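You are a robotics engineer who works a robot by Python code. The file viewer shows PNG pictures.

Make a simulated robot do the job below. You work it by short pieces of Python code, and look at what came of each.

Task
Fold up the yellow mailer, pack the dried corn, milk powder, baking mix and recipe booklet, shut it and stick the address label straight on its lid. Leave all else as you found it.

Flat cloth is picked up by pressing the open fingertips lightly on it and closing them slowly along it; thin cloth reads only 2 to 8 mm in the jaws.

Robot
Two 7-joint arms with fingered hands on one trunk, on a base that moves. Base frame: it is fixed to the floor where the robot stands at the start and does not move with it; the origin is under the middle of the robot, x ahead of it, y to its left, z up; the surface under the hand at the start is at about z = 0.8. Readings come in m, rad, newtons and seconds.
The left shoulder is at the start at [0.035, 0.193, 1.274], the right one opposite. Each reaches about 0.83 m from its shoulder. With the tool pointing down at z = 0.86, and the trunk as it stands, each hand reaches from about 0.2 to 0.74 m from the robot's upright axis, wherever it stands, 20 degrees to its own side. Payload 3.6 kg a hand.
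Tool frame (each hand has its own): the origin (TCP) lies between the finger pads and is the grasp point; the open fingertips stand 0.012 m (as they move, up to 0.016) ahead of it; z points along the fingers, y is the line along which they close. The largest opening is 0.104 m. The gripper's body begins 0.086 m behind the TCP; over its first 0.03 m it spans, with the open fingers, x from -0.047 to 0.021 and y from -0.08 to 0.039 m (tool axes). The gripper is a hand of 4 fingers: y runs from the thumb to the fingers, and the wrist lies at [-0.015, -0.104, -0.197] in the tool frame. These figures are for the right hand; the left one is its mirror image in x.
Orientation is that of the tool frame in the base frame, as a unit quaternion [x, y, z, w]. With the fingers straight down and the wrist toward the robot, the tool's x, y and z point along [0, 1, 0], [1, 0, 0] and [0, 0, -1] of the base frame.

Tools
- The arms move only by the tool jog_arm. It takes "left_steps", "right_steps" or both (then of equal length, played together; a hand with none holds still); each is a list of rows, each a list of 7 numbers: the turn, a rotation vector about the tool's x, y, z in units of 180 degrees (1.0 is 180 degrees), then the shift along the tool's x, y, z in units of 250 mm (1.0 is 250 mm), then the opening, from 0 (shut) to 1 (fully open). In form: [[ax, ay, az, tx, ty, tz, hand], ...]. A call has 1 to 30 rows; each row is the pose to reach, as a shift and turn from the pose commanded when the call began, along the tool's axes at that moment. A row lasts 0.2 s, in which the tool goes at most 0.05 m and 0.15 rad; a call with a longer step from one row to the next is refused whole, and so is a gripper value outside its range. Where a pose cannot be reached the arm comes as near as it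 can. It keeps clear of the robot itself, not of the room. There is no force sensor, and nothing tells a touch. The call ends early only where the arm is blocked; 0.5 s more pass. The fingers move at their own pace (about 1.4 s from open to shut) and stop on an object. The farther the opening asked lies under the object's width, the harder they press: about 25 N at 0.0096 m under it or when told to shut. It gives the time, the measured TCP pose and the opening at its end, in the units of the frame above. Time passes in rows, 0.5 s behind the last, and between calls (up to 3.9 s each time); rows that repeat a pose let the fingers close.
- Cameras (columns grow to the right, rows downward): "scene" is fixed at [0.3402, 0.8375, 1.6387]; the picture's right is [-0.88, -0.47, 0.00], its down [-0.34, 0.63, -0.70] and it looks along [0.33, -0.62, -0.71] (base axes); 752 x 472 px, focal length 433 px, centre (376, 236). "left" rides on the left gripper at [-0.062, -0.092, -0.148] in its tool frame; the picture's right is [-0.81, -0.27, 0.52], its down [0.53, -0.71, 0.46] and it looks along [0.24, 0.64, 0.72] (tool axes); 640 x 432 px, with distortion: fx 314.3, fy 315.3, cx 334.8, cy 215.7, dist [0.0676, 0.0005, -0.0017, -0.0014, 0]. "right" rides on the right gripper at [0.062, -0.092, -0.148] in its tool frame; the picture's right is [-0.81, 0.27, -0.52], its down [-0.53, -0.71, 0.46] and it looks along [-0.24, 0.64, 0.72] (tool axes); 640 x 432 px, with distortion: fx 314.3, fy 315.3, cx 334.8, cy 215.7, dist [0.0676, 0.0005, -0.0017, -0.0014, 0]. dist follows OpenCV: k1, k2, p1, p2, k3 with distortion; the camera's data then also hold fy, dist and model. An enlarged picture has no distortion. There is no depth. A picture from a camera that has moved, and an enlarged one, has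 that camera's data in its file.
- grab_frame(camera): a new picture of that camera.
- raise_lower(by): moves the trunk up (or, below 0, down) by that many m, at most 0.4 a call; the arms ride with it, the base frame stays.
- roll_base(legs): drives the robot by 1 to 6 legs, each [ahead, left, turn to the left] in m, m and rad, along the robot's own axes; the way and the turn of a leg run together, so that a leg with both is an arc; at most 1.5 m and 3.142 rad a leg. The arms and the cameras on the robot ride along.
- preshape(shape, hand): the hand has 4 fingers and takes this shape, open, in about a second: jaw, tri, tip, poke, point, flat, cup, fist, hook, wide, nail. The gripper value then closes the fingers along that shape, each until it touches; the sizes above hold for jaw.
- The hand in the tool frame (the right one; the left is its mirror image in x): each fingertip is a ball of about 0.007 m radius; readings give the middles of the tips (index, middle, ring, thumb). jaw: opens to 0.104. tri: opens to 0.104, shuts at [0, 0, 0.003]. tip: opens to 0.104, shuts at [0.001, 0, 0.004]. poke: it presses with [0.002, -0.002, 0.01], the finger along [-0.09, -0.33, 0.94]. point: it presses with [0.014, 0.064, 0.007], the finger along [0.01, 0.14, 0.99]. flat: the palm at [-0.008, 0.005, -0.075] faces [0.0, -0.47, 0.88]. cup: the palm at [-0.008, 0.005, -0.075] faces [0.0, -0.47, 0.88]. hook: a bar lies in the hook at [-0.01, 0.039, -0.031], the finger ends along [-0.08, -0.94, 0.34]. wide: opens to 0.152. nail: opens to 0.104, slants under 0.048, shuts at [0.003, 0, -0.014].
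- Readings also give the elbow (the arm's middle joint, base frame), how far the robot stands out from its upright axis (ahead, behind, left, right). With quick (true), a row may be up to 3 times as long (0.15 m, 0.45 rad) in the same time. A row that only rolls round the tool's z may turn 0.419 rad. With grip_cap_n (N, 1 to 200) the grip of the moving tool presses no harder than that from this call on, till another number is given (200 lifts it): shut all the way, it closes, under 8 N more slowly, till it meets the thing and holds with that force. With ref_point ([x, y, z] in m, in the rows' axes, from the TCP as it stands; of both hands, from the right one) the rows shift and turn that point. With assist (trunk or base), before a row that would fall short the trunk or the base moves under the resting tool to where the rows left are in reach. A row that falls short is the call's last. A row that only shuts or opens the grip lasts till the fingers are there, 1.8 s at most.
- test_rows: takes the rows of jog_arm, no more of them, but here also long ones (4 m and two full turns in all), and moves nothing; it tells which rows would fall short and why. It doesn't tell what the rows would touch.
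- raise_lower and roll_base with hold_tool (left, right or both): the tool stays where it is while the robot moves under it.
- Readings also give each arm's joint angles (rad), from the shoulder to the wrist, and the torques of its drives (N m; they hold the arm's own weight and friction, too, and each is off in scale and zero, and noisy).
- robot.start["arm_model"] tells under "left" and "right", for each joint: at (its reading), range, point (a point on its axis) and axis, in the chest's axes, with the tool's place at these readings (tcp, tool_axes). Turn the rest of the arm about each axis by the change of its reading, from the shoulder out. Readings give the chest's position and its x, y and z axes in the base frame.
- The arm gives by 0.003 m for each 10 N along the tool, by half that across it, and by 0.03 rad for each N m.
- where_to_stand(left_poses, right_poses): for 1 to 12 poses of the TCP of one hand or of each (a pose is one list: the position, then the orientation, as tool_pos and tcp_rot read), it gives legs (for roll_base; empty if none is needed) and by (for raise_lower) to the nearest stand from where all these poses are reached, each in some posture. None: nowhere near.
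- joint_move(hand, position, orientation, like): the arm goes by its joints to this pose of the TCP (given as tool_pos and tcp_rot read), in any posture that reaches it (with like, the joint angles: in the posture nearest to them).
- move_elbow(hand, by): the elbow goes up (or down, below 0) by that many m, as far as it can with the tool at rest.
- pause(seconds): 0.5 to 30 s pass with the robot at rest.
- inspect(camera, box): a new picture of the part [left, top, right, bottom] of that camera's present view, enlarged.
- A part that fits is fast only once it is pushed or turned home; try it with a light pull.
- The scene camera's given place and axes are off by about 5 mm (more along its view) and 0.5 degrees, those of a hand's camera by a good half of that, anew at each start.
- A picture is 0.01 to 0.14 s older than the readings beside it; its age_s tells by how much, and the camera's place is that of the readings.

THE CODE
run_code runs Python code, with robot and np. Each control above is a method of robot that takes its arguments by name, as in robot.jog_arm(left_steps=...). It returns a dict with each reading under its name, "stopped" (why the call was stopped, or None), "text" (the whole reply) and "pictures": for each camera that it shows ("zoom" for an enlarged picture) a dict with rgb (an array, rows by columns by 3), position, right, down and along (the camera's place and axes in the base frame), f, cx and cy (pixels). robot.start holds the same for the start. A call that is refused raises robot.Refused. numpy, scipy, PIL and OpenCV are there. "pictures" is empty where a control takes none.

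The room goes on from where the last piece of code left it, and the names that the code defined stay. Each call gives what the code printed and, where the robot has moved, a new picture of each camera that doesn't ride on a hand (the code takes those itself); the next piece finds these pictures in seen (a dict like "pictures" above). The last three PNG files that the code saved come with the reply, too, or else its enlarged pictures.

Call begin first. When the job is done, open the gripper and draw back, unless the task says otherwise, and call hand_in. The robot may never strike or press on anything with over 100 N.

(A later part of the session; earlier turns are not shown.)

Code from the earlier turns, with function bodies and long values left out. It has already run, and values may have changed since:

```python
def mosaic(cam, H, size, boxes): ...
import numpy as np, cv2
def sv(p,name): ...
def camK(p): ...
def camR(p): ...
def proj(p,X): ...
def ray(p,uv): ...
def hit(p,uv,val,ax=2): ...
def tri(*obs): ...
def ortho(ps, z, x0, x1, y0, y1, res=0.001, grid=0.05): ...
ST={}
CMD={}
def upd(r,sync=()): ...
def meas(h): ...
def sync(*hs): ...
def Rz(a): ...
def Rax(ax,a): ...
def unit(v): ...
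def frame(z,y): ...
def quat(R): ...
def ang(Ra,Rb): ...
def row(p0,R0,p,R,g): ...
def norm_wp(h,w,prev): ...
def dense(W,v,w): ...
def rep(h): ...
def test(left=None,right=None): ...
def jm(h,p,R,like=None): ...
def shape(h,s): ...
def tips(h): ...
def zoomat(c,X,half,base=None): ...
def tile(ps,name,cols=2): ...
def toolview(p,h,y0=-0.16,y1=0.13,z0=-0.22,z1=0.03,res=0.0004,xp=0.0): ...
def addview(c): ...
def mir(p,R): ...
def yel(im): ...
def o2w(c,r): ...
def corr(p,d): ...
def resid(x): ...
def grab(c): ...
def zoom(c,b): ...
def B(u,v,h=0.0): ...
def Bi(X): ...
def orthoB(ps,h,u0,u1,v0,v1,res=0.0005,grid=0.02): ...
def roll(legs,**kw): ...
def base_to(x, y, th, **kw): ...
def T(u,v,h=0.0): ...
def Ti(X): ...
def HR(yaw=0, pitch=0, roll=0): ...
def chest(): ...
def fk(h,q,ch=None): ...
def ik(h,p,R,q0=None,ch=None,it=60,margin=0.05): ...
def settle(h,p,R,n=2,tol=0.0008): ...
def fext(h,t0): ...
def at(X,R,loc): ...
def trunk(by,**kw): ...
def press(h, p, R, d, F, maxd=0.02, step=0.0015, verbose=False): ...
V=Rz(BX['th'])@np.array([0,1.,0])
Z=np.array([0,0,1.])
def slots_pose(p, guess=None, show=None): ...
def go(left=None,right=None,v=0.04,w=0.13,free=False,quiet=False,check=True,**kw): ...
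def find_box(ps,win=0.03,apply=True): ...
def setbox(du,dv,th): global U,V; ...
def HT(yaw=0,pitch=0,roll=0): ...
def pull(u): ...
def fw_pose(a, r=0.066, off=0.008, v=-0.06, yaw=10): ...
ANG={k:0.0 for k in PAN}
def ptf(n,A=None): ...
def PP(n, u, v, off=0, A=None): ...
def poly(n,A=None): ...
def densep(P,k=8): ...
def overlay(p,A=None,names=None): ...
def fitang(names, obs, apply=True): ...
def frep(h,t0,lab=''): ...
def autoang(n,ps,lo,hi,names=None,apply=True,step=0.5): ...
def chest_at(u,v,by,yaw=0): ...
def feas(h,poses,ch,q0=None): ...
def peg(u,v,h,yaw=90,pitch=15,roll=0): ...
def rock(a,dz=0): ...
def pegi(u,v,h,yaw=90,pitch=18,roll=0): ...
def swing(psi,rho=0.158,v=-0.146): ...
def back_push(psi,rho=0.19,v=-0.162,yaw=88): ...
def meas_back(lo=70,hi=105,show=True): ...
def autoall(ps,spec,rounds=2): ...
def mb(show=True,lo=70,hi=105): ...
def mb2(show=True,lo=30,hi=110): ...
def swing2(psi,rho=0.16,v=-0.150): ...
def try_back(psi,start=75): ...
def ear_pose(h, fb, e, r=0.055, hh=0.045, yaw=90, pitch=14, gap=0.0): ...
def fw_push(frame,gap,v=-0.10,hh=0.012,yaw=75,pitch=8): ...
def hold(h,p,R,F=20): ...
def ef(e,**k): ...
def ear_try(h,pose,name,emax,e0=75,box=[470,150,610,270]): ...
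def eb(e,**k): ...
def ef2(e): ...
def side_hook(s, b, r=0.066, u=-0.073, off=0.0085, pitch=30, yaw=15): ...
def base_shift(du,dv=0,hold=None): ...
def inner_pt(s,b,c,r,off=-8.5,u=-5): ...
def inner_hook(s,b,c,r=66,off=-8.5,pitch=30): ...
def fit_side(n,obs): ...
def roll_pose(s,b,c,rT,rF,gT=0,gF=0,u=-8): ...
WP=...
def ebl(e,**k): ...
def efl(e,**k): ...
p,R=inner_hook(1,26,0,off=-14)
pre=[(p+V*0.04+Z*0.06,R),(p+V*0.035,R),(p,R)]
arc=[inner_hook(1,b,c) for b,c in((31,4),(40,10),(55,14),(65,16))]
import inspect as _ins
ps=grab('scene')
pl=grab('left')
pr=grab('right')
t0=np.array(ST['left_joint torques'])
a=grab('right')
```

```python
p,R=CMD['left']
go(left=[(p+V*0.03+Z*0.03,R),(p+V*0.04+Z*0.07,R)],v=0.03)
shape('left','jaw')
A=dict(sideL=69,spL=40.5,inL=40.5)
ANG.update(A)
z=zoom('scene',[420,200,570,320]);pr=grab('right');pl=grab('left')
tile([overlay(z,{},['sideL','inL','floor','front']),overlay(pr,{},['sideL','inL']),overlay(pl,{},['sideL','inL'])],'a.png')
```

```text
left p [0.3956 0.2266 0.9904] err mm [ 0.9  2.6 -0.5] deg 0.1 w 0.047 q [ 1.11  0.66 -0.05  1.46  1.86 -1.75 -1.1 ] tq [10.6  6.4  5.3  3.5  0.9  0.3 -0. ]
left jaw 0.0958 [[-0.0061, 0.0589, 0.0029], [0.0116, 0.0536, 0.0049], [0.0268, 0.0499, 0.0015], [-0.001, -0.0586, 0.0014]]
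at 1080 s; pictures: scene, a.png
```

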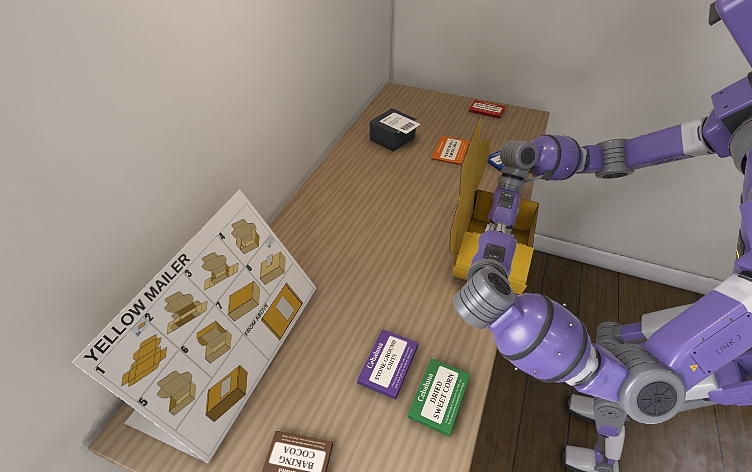

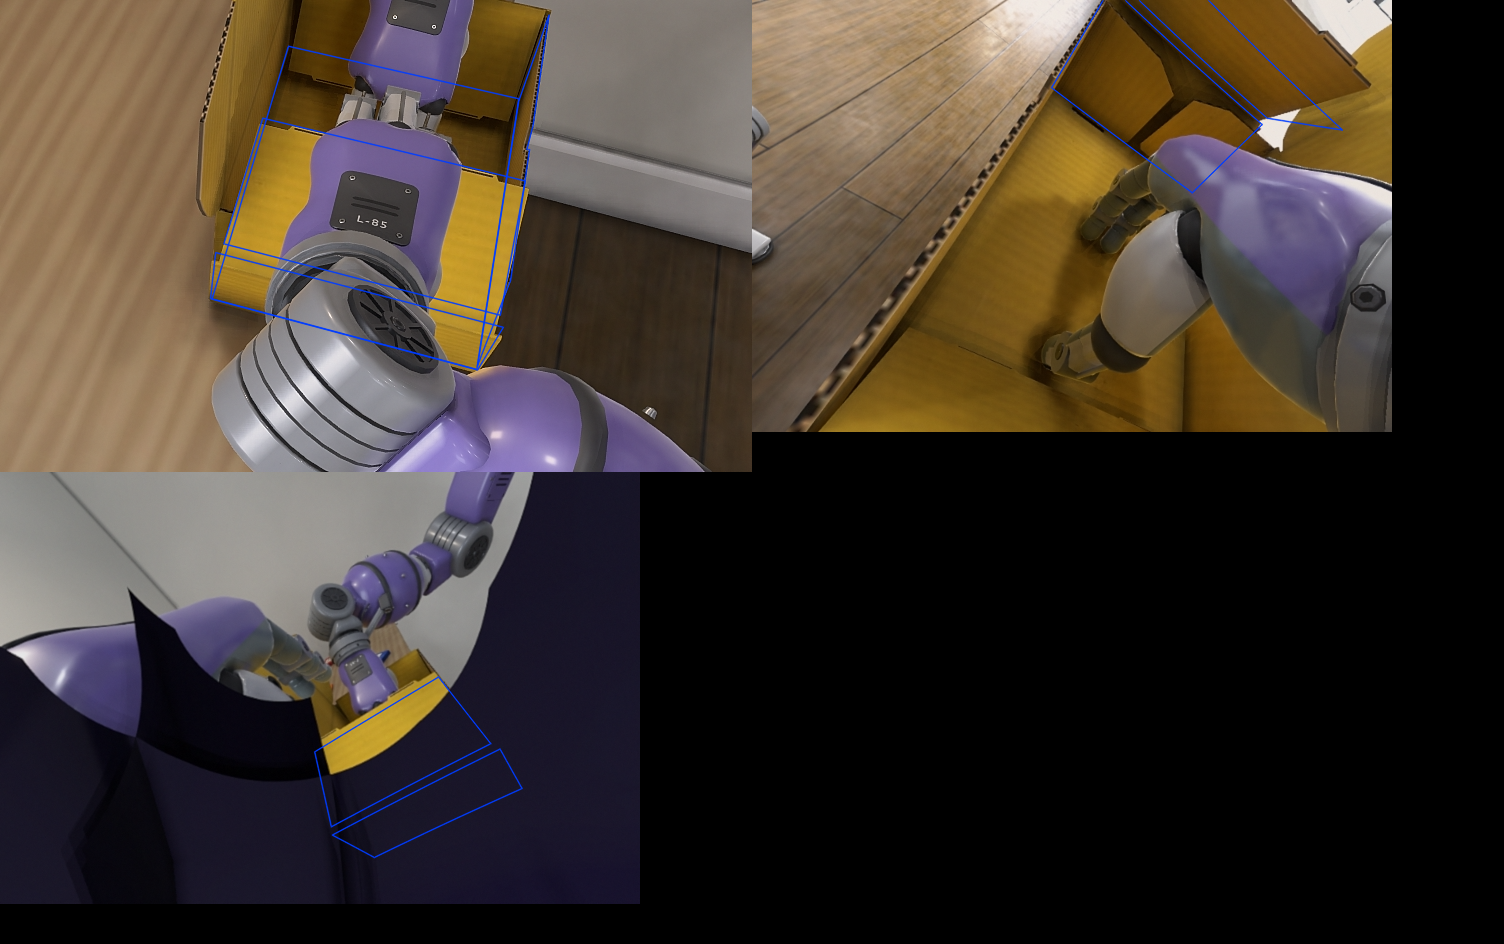

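```python
flat={k:0 for k in ANG}
print((Bi(poly('inL',flat))*1000).round(1)); print((Bi(poly('sideL',flat))*1000).round(1))
Pi=(Bi(poly('inL',flat))*1000);Ps=(Bi(poly('sideL',flat))*1000)
ui=Pi[:,0].max();vi=Pi[:,1].max();us=Ps[:,0].max();vs=Ps[:,1].max()
fit_side('L',[(pr,'in',ui,vi,(618,87)),(z,'in',-ui,vi,(528,189)),(z,'in',ui,vi,(264,124)),(z,'side',-us,vs,(501,337))])
for w_ in [(62,70,63,63)]+WP[:11]:
    p,R,g=roll_pose(1,*w_);print(w_,(Bi(p)*1000).round(1),round(g,2),np.degrees(np.arccos(-R[2,2])).round(1))
print((Bi(tips('right'))*1000).round(1))
```

```text
[[-79.  214.    1.1]
 [-76.  294.    1.1]
 [ 76.  294.    1.1]
 [ 79.  214.    1.1]]
[[-82.5 126.    1.1]
 [-82.5 207.    1.1]
 [ 82.5 207.    1.1]
 [ 82.5 126.    1.1]]
[64.3064 66.5104] [ 0.4  1.3  4.5  0.3 -7.4 -1.5 -0.3  0.5]
(62, 70, 63, 63) [ -8.  147.6  93.6] 0.69 65.7
(68, 80, 62, 62) [ -8.  133.7  90.9] 0.67 52.8
(74, 82, 61, 61) [ -8.  123.9  89.6] 0.66 46.1
(80, 85, 60, 60) [ -8.  114.3  86.8] 0.65 38.8
(86, 90, 58, 58) [ -8.  105.5  81.4] 0.63 30.9
(90, 97, 56, 56) [ -8.  100.4  75.3] 0.6 23.8
(90, 106, 54, 55) [ -8.  100.7  69.9] 0.56 19.1
(90, 115, 52, 54) [ -8.  101.7  64.6] 0.52 14.6
(90, 125, 49, 52) [ -8.  103.9  59.1] 0.46 11.1
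(90, 135, 46, 50) [ -8.  106.7  54.1] 0.4 8.2
(90, 145, 43, 48) [ -8.  110.   49.8] 0.33 6.3
(90, 155, 40, 46) [ -8.  113.5  46.2] 0.26 5.8
[[-13.    9.5   9.5]
 [  5.4   9.7  11.6]
 [ 21.2  10.9  12.3]
 [ -9.5 -67.7  10.6]]
at 1080 s; pictures: none, as the robot has not moved
```

```python
for w_ in [(64,67,70,62,30,8),(64,67,66,62,25,8),(68,78,64,62,10,0)]:
    p,R,g=roll_pose(1,*w_);print(w_,(Bi(p)*1000).round(1),round(g,2),np.degrees(np.arccos(-R[2,2])).round(1),'wrist',(Bi(p+R@np.array([0.015,-0.104,-0.197]))*1000).round())
p,R,g=roll_pose(1,64,67,72,62,30,8)
go(left=[(p-R[:,2]*0.05+Z*0.02,R,g)],v=0.03,w=0.1)
go(left=[(p,R,g)],v=0.012,w=0.06)
print(Bi(np.array(ST['left_elbow'])) if 'left_elbow' in ST else [k for k in ST])
z=zoom('scene',[400,170,600,380]);pr=grab('right');pl=grab('left')
tile([z['rgb'],pr['rgb'],pl['rgb']],'a.png')
```

```text
(64, 67, 70, 62, 30, 8) [ -8.  164.   94.4] 0.9 57.1 wrist [  7. 386. 114.]
(64, 67, 66, 62, 25, 8) [ -8.  161.   93.5] 0.88 60.3 wrist [  7. 384. 101.]
(68, 78, 64, 62, 10, 0) [ -8.  139.4  90.9] 0.75 50.0 wrist [  7. 357. 138.]
left p [0.3943 0.2102 0.9442] err mm [0.3 1.5 1. ] deg 0.5 w 0.0957 q [ 0.96  0.49  0.09  1.2   2.06 -1.77 -1.38] tq [11.2  7.4  3.   4.9  1.   0.2  0.1]
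left p [0.401  0.1665 0.8954] err mm [ 0.8 -1.1  0.1] deg 0.2 w 0.0934 q [ 0.92  0.42  0.02  1.17  2.01 -1.71 -1.49] tq [10.3  6.   3.9  5.   1.1  0.2  0.1]
[-0.2772  0.3363  0.1267]
at 1083 s; pictures: scene, a.png
```

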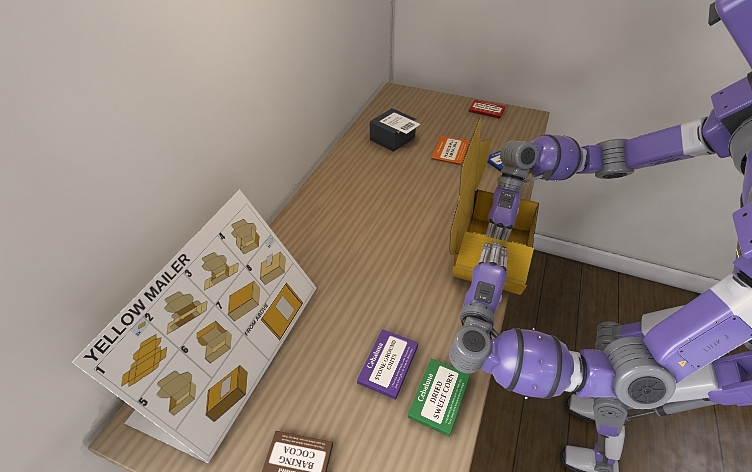

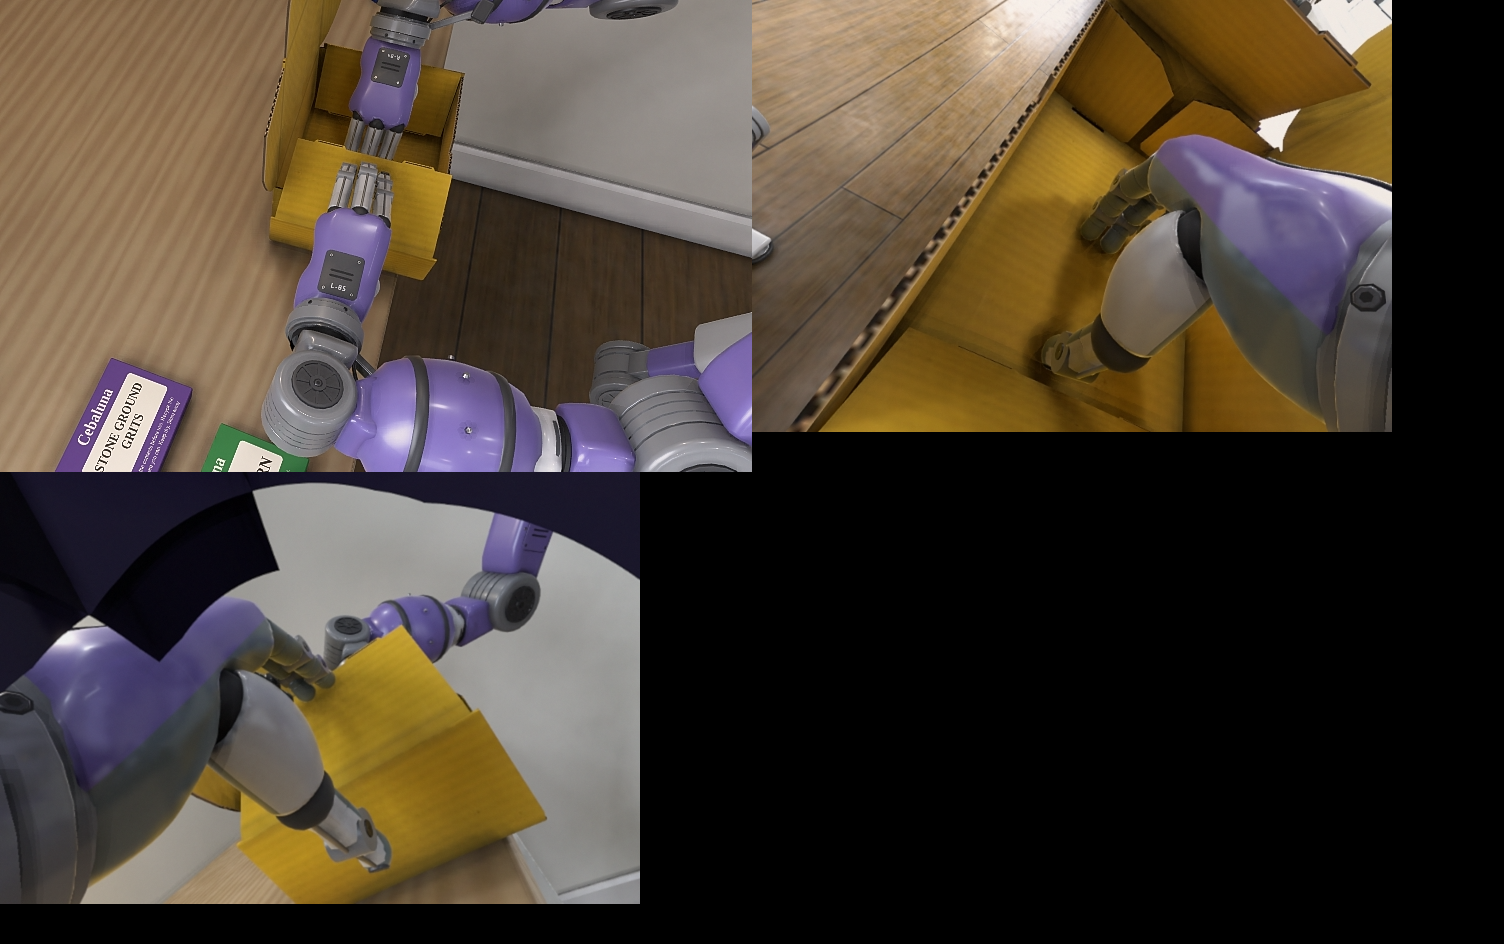

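```python
go(left=[roll_pose(1,*w_) for w_ in [(66,70,70,62,22,0),(69,78,66,62,10,0)]+WP[1:7]],v=0.006,w=0.06)
z=zoom('scene',[420,170,580,320]);pr=grab('right');pl=grab('left')
ANG.update(sideL=90,spL=57.5,inL=57.5)
tile([overlay(z,{},['sideL','inL','front']),overlay(pr,{},['sideL','inL']),overlay(pl,{},['sideL','inL'])],'a.png')
```

```text
left p [0.4091 0.107  0.8665] err mm [-0.5  1.4  1.9] deg 0.3 w 0.0505 q [ 1.02  0.48 -0.34  1.61  1.44 -1.53 -1.04] tq [10.3  2.9  4.2  3.7  0.6  0.4 -0.1]
at 1088 s; pictures: scene, a.png
```

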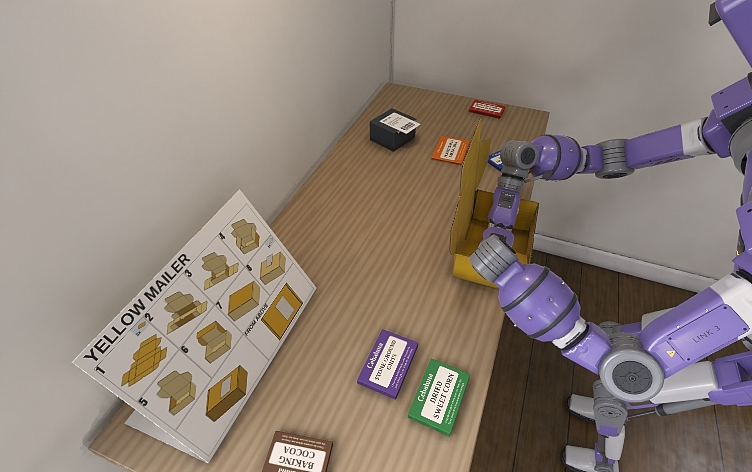

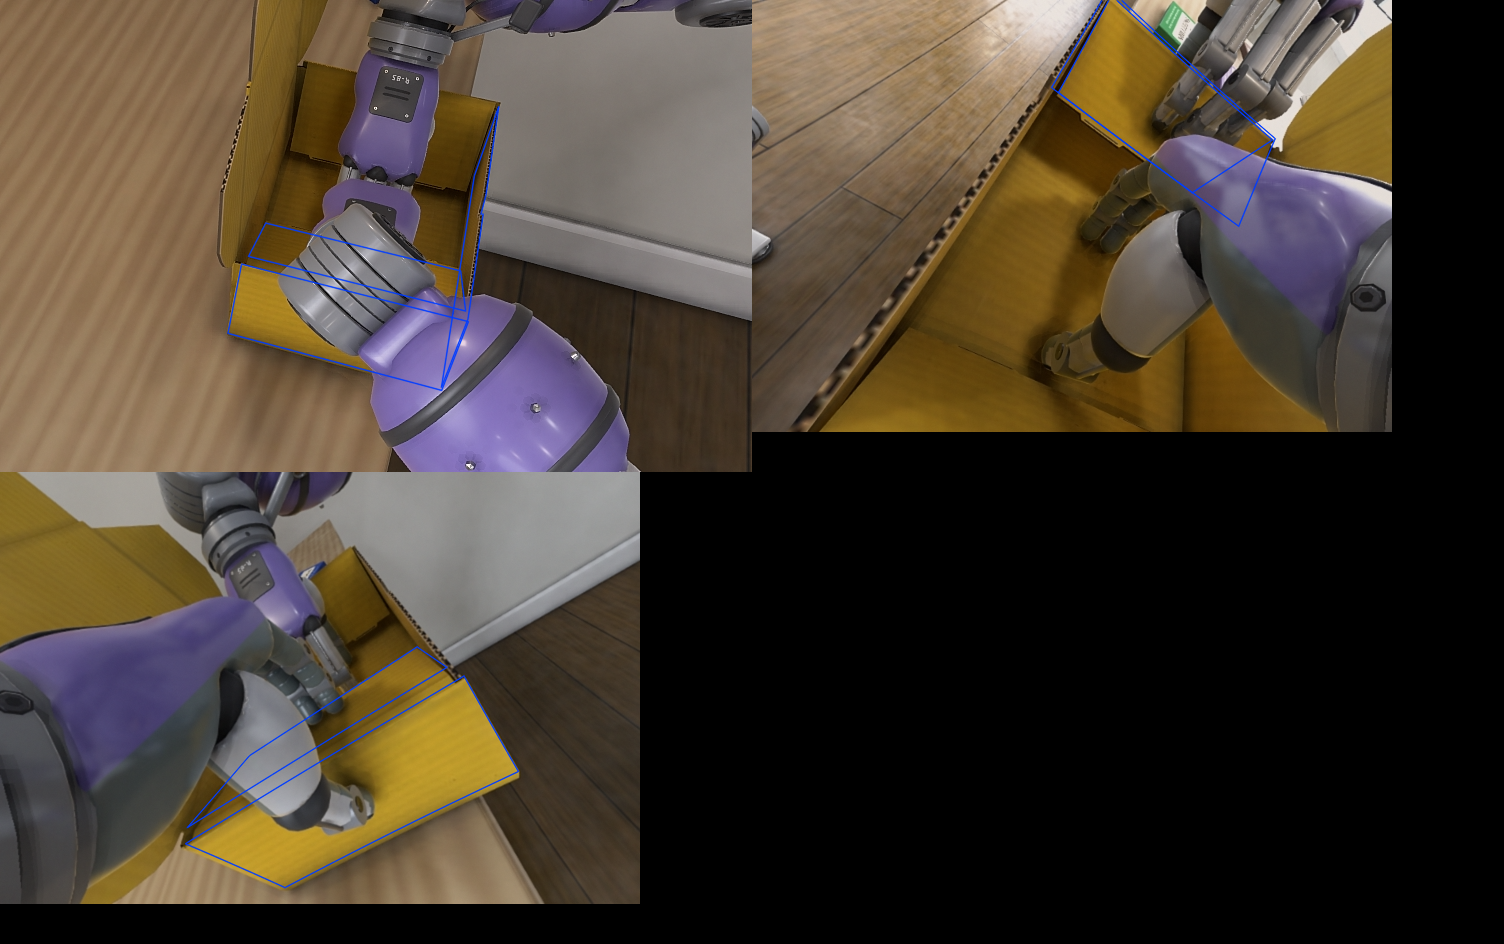

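```python
go(left=[roll_pose(1,*w_,gT=1) for w_ in WP[7:11]],v=0.006,w=0.06,grip_cap_n=12)
z=zoom('scene',[420,170,580,320]);pr=grab('right');pl=grab('left')
ANG.update(sideL=90,spL=77.5,inL=77.5)
tile([overlay(z,{},['sideL','inL','front']),overlay(pr,{},['sideL','inL']),overlay(pl,{},['sideL','inL']),zoom('right',[290,40,450,190])['rgb']],'a.png')
```

```text
left p [0.4088 0.1178 0.846 ] err mm [ 1.1  0.  -0.2] deg 0.2 w 0.0384 q [ 1.05  0.49 -0.42  1.62  1.33 -1.56 -0.99] tq [11.   4.5  5.6  3.7  0.3 -0.  -0. ]
at 1090 s; pictures: scene, a.png
```

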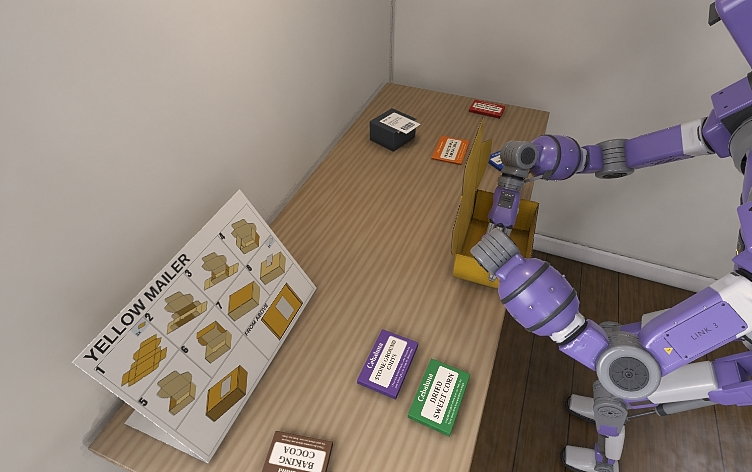

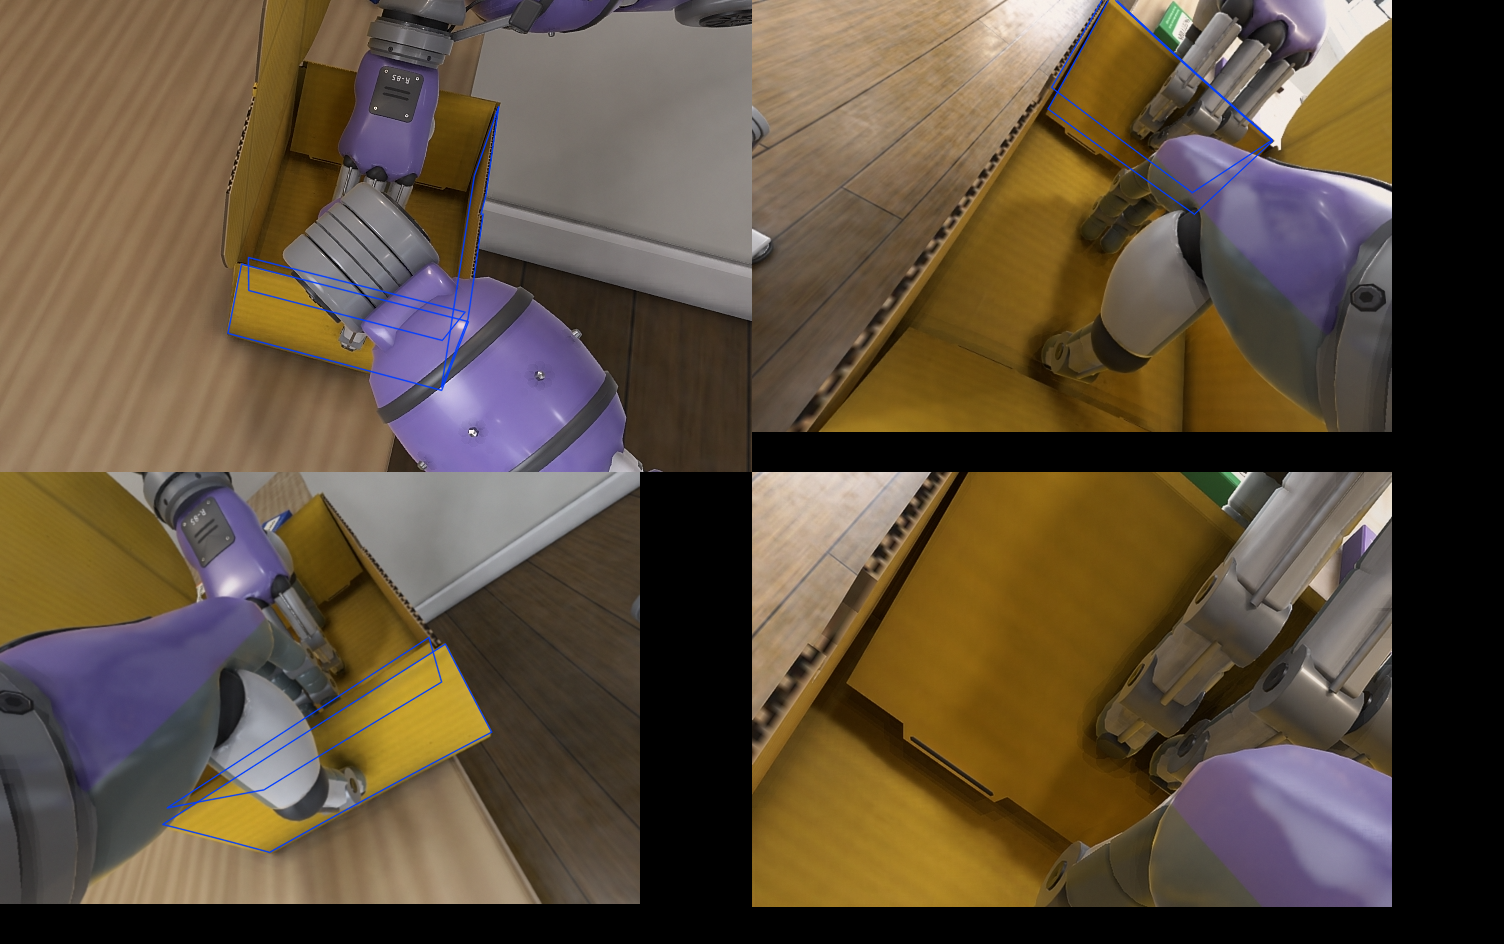

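```python
p,R=meas('right')
go(right=[(p+Z*0.012,CMD['right'][1])],v=0.004,free=True)
R=HR(-90,2); p=at(B(-0.008,0.1235,0.040),R,[0,0,0.003])
ims=[]
for g in (0.18,0.10,0.0):
    go(left=[(p,R,g)]*2,v=0.004,grip_cap_n=15)
    ims.append(zoom('right',[290,40,450,190])['rgb'])
ims.append(zoom('scene',[420,170,580,320])['rgb'])
tile(ims,'a.png')
```

```text
right p [ 0.4286 -0.0225  0.8235] err mm [-0.5 -0.5 -1.7] deg 0.2 w 0.0619 q [ 1.18  0.39 -0.7   1.55  1.23 -1.44 -0.87] tq [13.5  2.4  4.9  4.5  0.6  0.4  0.1]
left p [0.4078 0.1284 0.8437] err mm [1.5 1.2 0.7] deg 0.6 w 0.0238 q [ 1.07  0.5  -0.44  1.62  1.3  -1.58 -0.98] tq [10.2  4.1  4.6  3.  -0.1 -0.1 -0. ]
left p [0.4078 0.1285 0.8437] err mm [1.5 1.3 0.7] deg 0.6 w 0.0233 q [ 1.07  0.5  -0.44  1.62  1.3  -1.58 -0.98] tq [10.1  4.1  4.9  3.1 -0.   0.  -0. ]
left p [0.4078 0.1284 0.8437] err mm [1.5 1.2 0.7] deg 0.6 w 0.0232 q [ 1.07  0.5  -0.44  1.62  1.3  -1.58 -0.98] tq [ 9.9  4.2  4.8  3.2 -0.1 -0.  -0. ]
at 1094 s; pictures: scene, a.png
```

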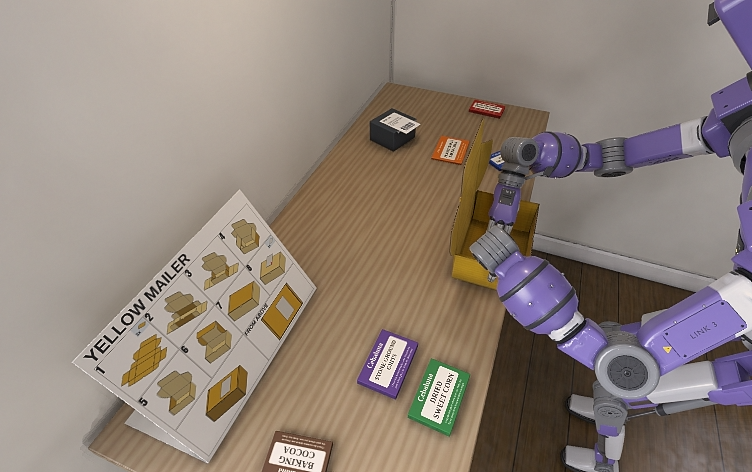

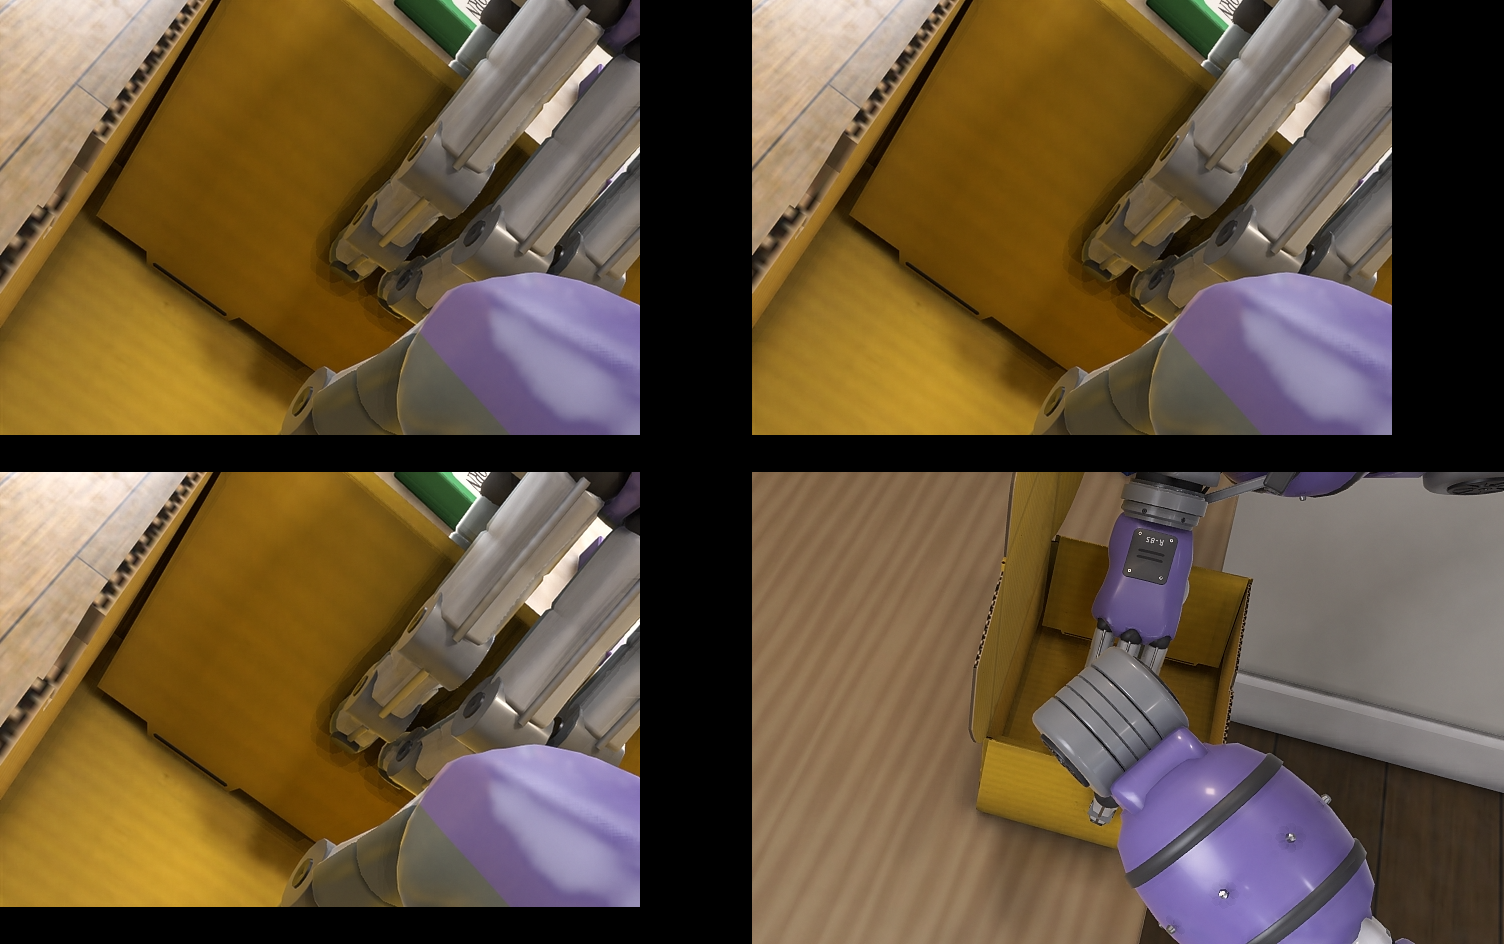

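```python
ims=[]
go(left=[(p,R,0.0)]*4,v=0.004,grip_cap_n=22)
ims.append(zoom('right',[290,40,450,190])['rgb'])
print((Bi(tips('left'))*1000).round(1))
pl=grab('left');pr=grab('right')
ANG.update(sideL=90,spL=84,inL=84)
tile(ims+[overlay(pl,{},['sideL','inL','front']),overlay(pr,{},['sideL','inL','front','floor']),zoom('scene',[420,170,580,320])['rgb']],'a.png')
```

```text
left p [0.4078 0.1288 0.8438] err mm [1.5 1.6 0.8] deg 0.6 w 0.0209 q [ 1.07  0.5  -0.44  1.62  1.3  -1.58 -0.98] tq [10.1  3.9  4.3  3.   0.1  0.  -0.1]
[[-11.8 107.4  41.3]
 [  5.5 107.1  41.7]
 [ 20.2 105.9  43.8]
 [ -6.6 138.5  41.7]]
at 1095 s; pictures: scene, a.png
```

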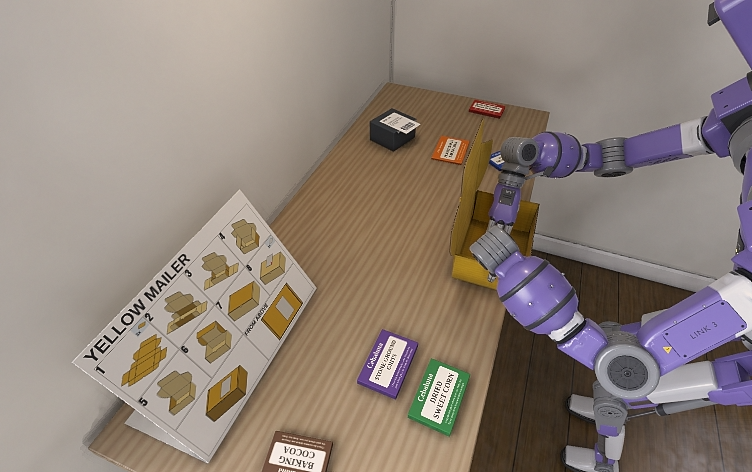

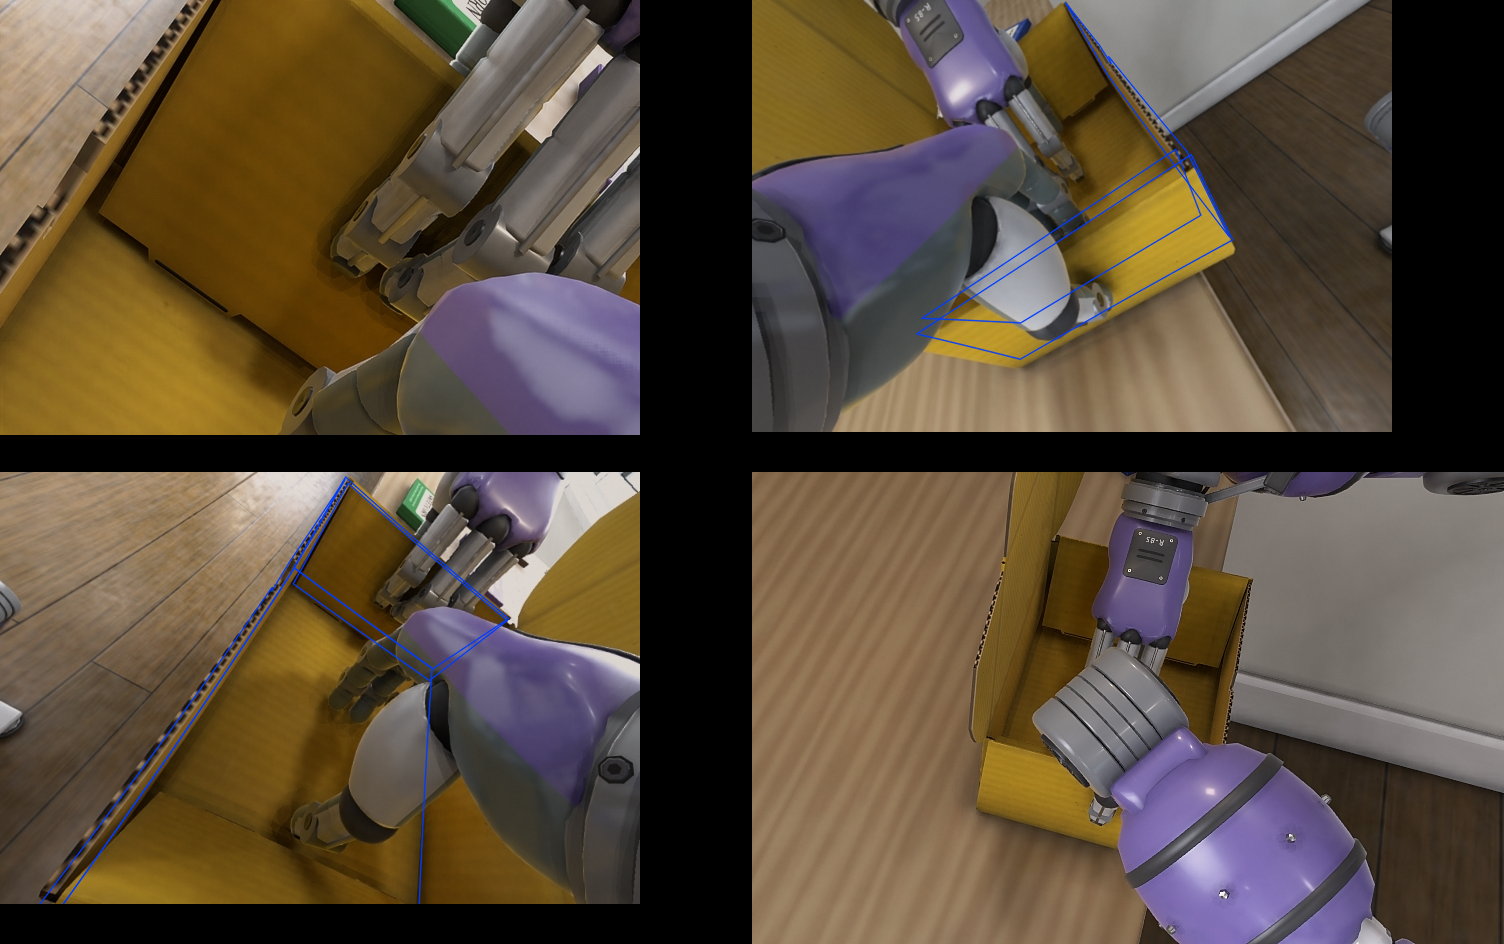

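```python
tile([zoom('left',[390,125,490,205])['rgb'],zoom('right',[300,90,380,150])['rgb'],zoom('right',[320,0,420,60])['rgb'],zoom('scene',[445,240,505,290])['rgb']],'a.png')
```

```text
at 1095 s; pictures: a.png
```

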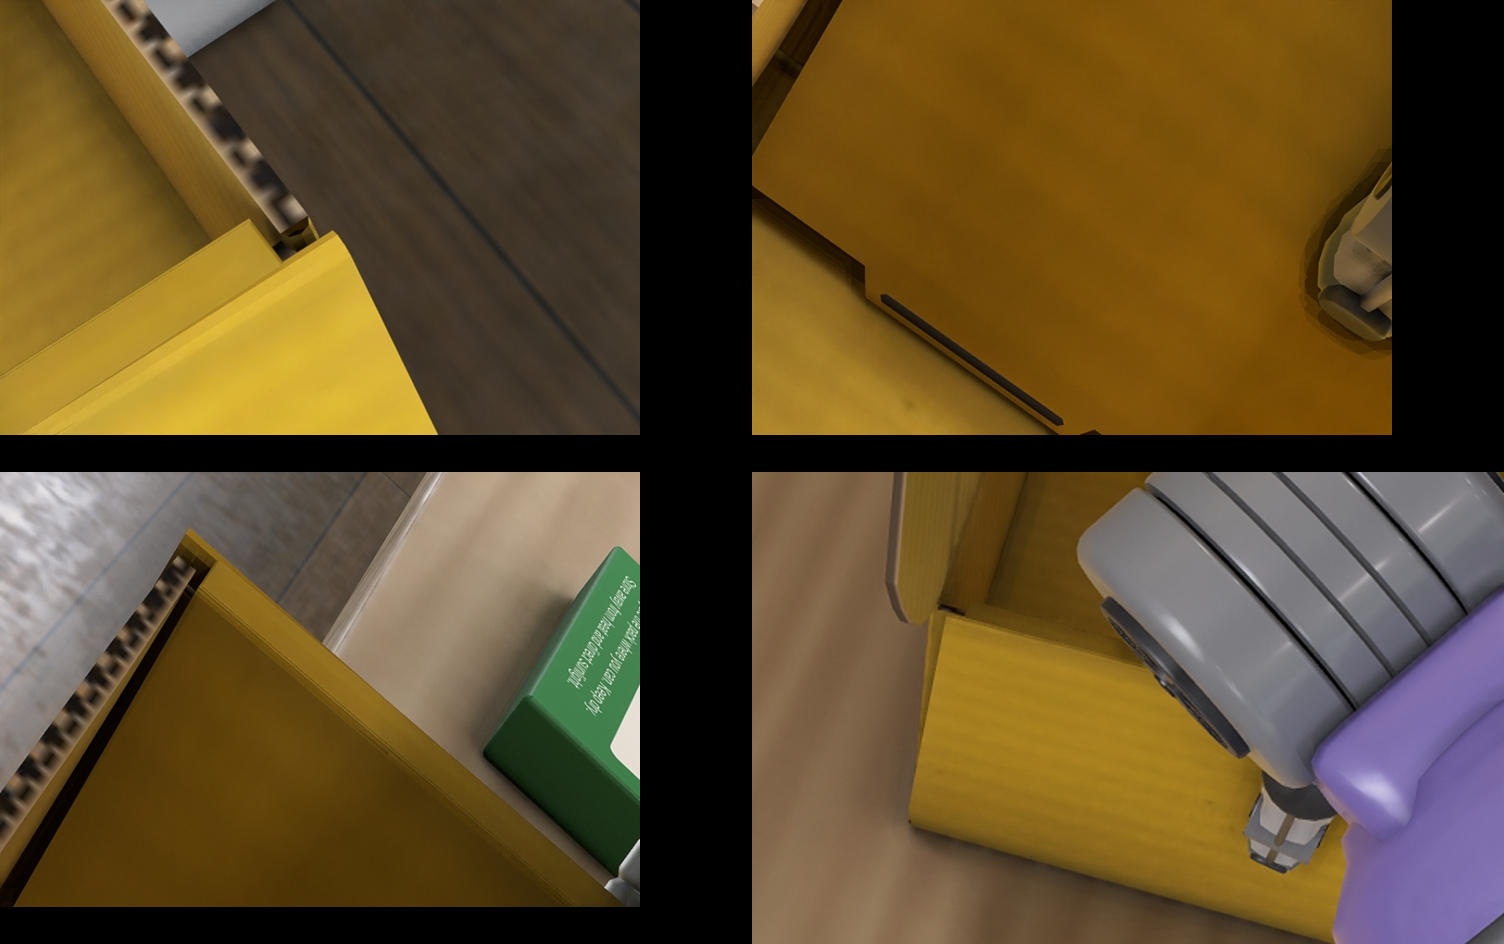

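```python
go(left=[(p,R,0.33)]*3,v=0.004,grip_cap_n=22)
R=HR(-90,2); p=at(B(-0.004,0.122,0.019),R,[0,0,0.003])
go(left=[(p,R,0.35)],v=0.005)
print((Bi(tips('left'))*1000).round(1))
ims=[]
go(left=[(p,R,0.0)]*3,v=0.004,grip_cap_n=16)
ims.append(zoom('right',[290,40,450,190])['rgb'])
if ST['left_gripper_width' if 'left_gripper_width' in ST else [k for k in ST if 'left' in k and 'width' in k][0]]>0.013:
    go(left=[(p,R,0.0)]*4,v=0.004,grip_cap_n=25)
    ims.append(zoom('right',[290,40,450,190])['rgb'])
print((Bi(tips('left'))*1000).round(1))
tile(ims+[grab('left')['rgb'],zoom('scene',[420,170,580,320])['rgb']],'a.png')
```

```text
left p [0.4054 0.1264 0.843 ] err mm [-0.9 -0.8  0. ] deg 0.4 w 0.0352 q [ 1.07  0.5  -0.44  1.62  1.3  -1.58 -0.98] tq [10.7  3.8  5.5  4.3  0.6  0.1  0. ]
left p [0.4101 0.1266 0.8215] err mm [-0.4  0.2 -0.5] deg 0.5 w 0.0356 q [ 1.05  0.49 -0.46  1.57  1.28 -1.54 -1.03] tq [10.8  2.9  5.2  3.9  0.5  0.2 -0. ]
[[-10.9  96.4  18.7]
 [  7.2  96.2  18.3]
 [ 23.1  96.5  22.9]
 [ -4.6 147.9  17.8]]
left p [0.4097 0.1274 0.8199] err mm [-0.8  1.  -2.1] deg 0.4 w 0.0282 q [ 1.05  0.49 -0.46  1.57  1.28 -1.54 -1.03] tq [11.6  2.6  6.2  4.5  0.7  0.2  0.1]
left p [0.4096 0.1274 0.8199] err mm [-0.9  1.  -2.1] deg 0.4 w 0.0185 q [ 1.05  0.49 -0.46  1.57  1.28 -1.54 -1.03] tq [11.8  2.6  5.9  4.3  0.7  0.3  0.1]
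[[-10.1 109.7  18.4]
 [  5.7 110.2  18.7]
 [ 21.7 109.5  21.7]
 [ -5.5 129.9  20.3]]
at 1102 s; pictures: scene, a.png
```

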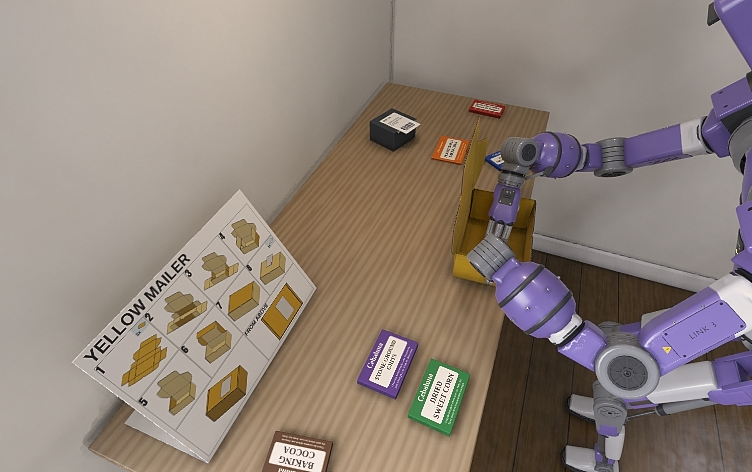

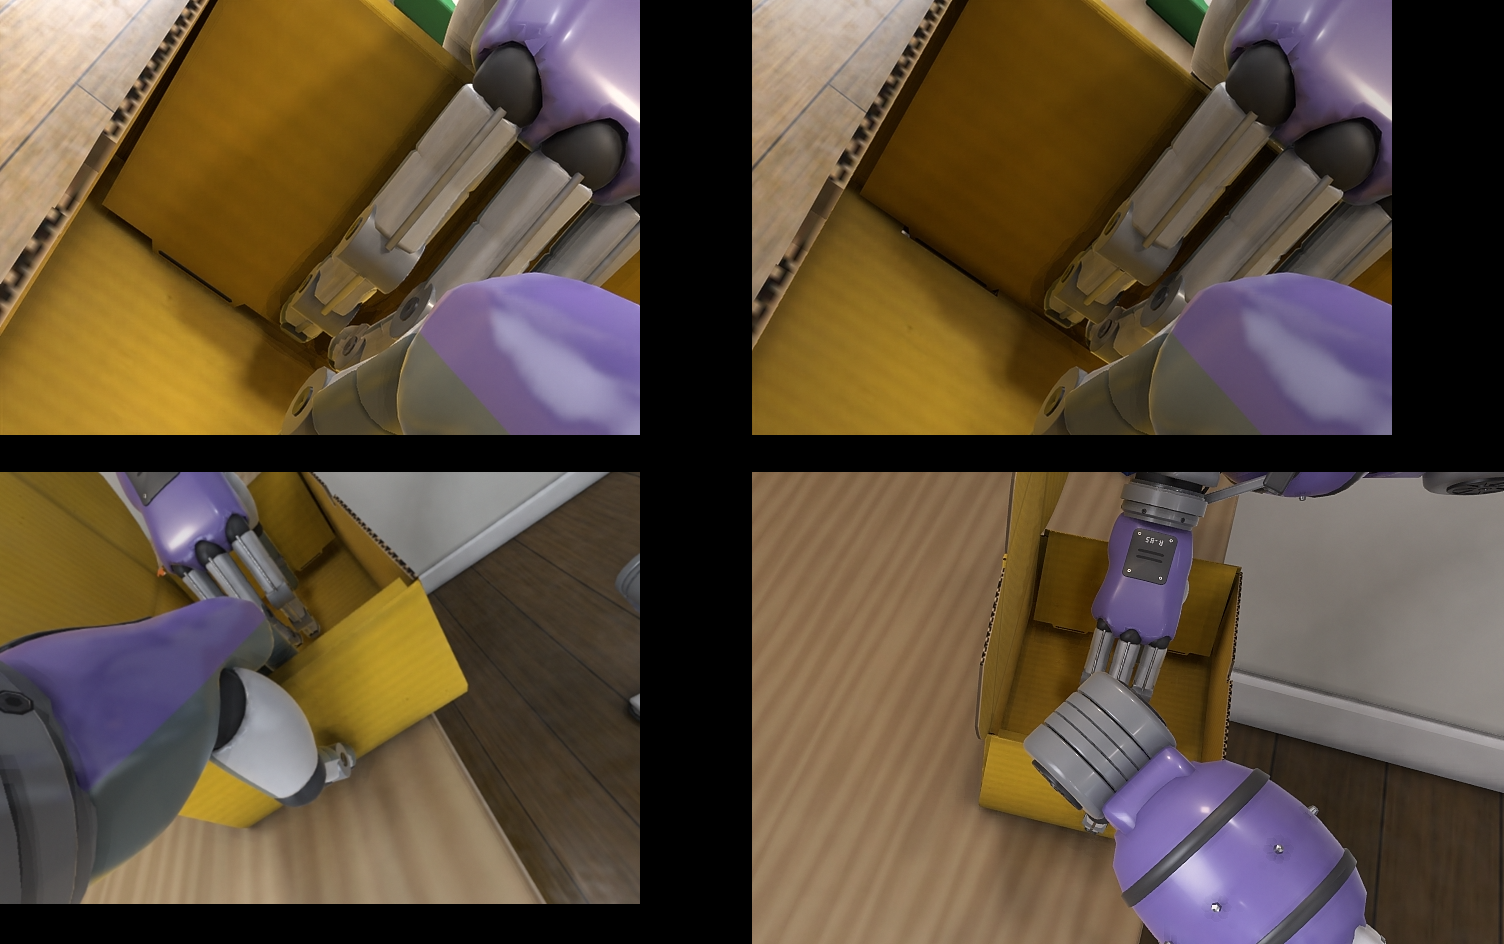

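```python
a=zoom('right',[300,80,390,150])
go(left=[(p,R,0.35)]*4,v=0.004,grip_cap_n=200)
b=zoom('right',[300,80,390,150])
go(left=[(p+Z*0.09,R,0.35),(p+Z*0.13+V*0.06,R,0.35)],v=0.015)
c=zoom('right',[300,80,390,150]);pr=grab('right')
tile([a['rgb'],b['rgb'],c['rgb'],pr['rgb']],'a.png')
```

```text
left p [0.4097 0.1273 0.8201] err mm [-0.8  0.9 -1.9] deg 0.4 w 0.0351 q [ 1.05  0.49 -0.46  1.57  1.28 -1.54 -1.03] tq [11.5  2.9  5.9  4.6  0.7  0.3  0. ]
left p [0.4029 0.1859 0.9521] err mm [1.4 0.2 0.1] deg 0.4 w 0.0351 q [ 1.24  0.66 -0.38  1.66  1.52 -1.74 -0.88] tq [12.1  4.2  6.2  2.8  0.7  0.2  0. ]
at 1106 s; pictures: scene, a.png
```

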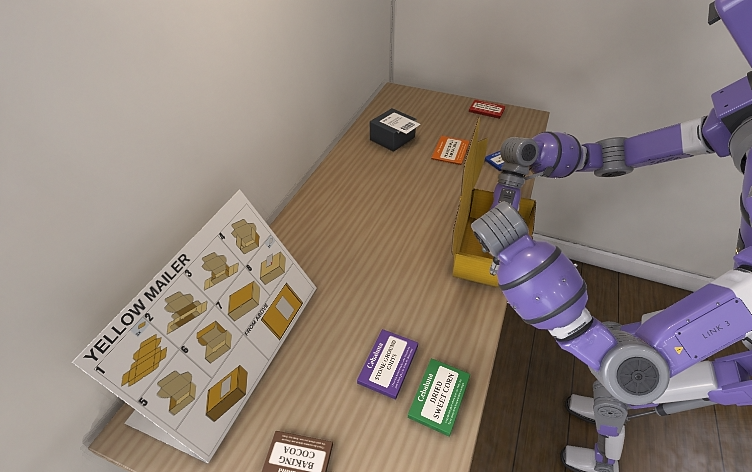

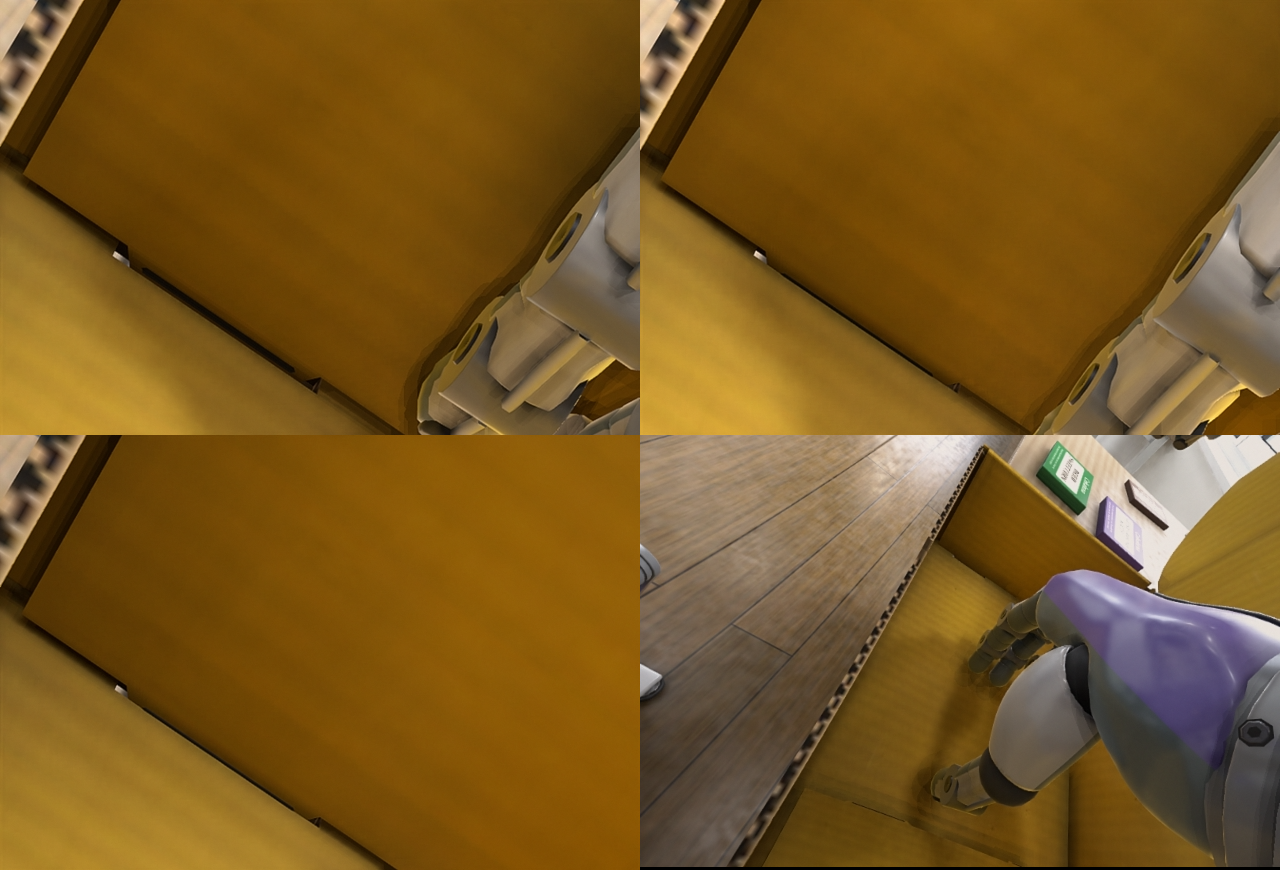

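```python
p,R=CMD['right']
go(right=[(p+Z*0.05+V*0.005,R,0.45),(p+Z*0.12,R,0.45),(p+Z*0.15-V*0.09,R,0.45)],v=0.02)
p,R=CMD['left']
go(left=[(p+V*0.12+Z*0.02,R)],v=0.03)
ANG.update(sideL=90,spL=105,inL=75)
z=zoom('scene',[430,160,570,310]);pr=grab('right');pl=grab('left')
N=['sideL','sideR','inR','front','floor','back']
tile([overlay(z,{},N),overlay(pr,{},N),overlay(pl,{},N),z['rgb']],'a.png')
```

```text
right p [ 0.4421 -0.112   0.976 ] err mm [ 0.  -0.5  2.5] deg 0.1 w 0.0474 q [ 1.38  0.56 -0.51  1.66  1.48 -1.74 -0.77] tq [14.5  3.4  5.   2.9  0.4  0.4  0. ]
left p [0.3844 0.3063 0.9702] err mm [ 0.9  2.  -1.8] deg 0.5 w 0.0351 q [ 1.3   0.92 -0.4   1.48  1.73 -1.78 -1.13] tq [11.1  6.3  7.1  2.9  0.7  0.2  0.1]
at 1110 s; pictures: scene, a.png
```

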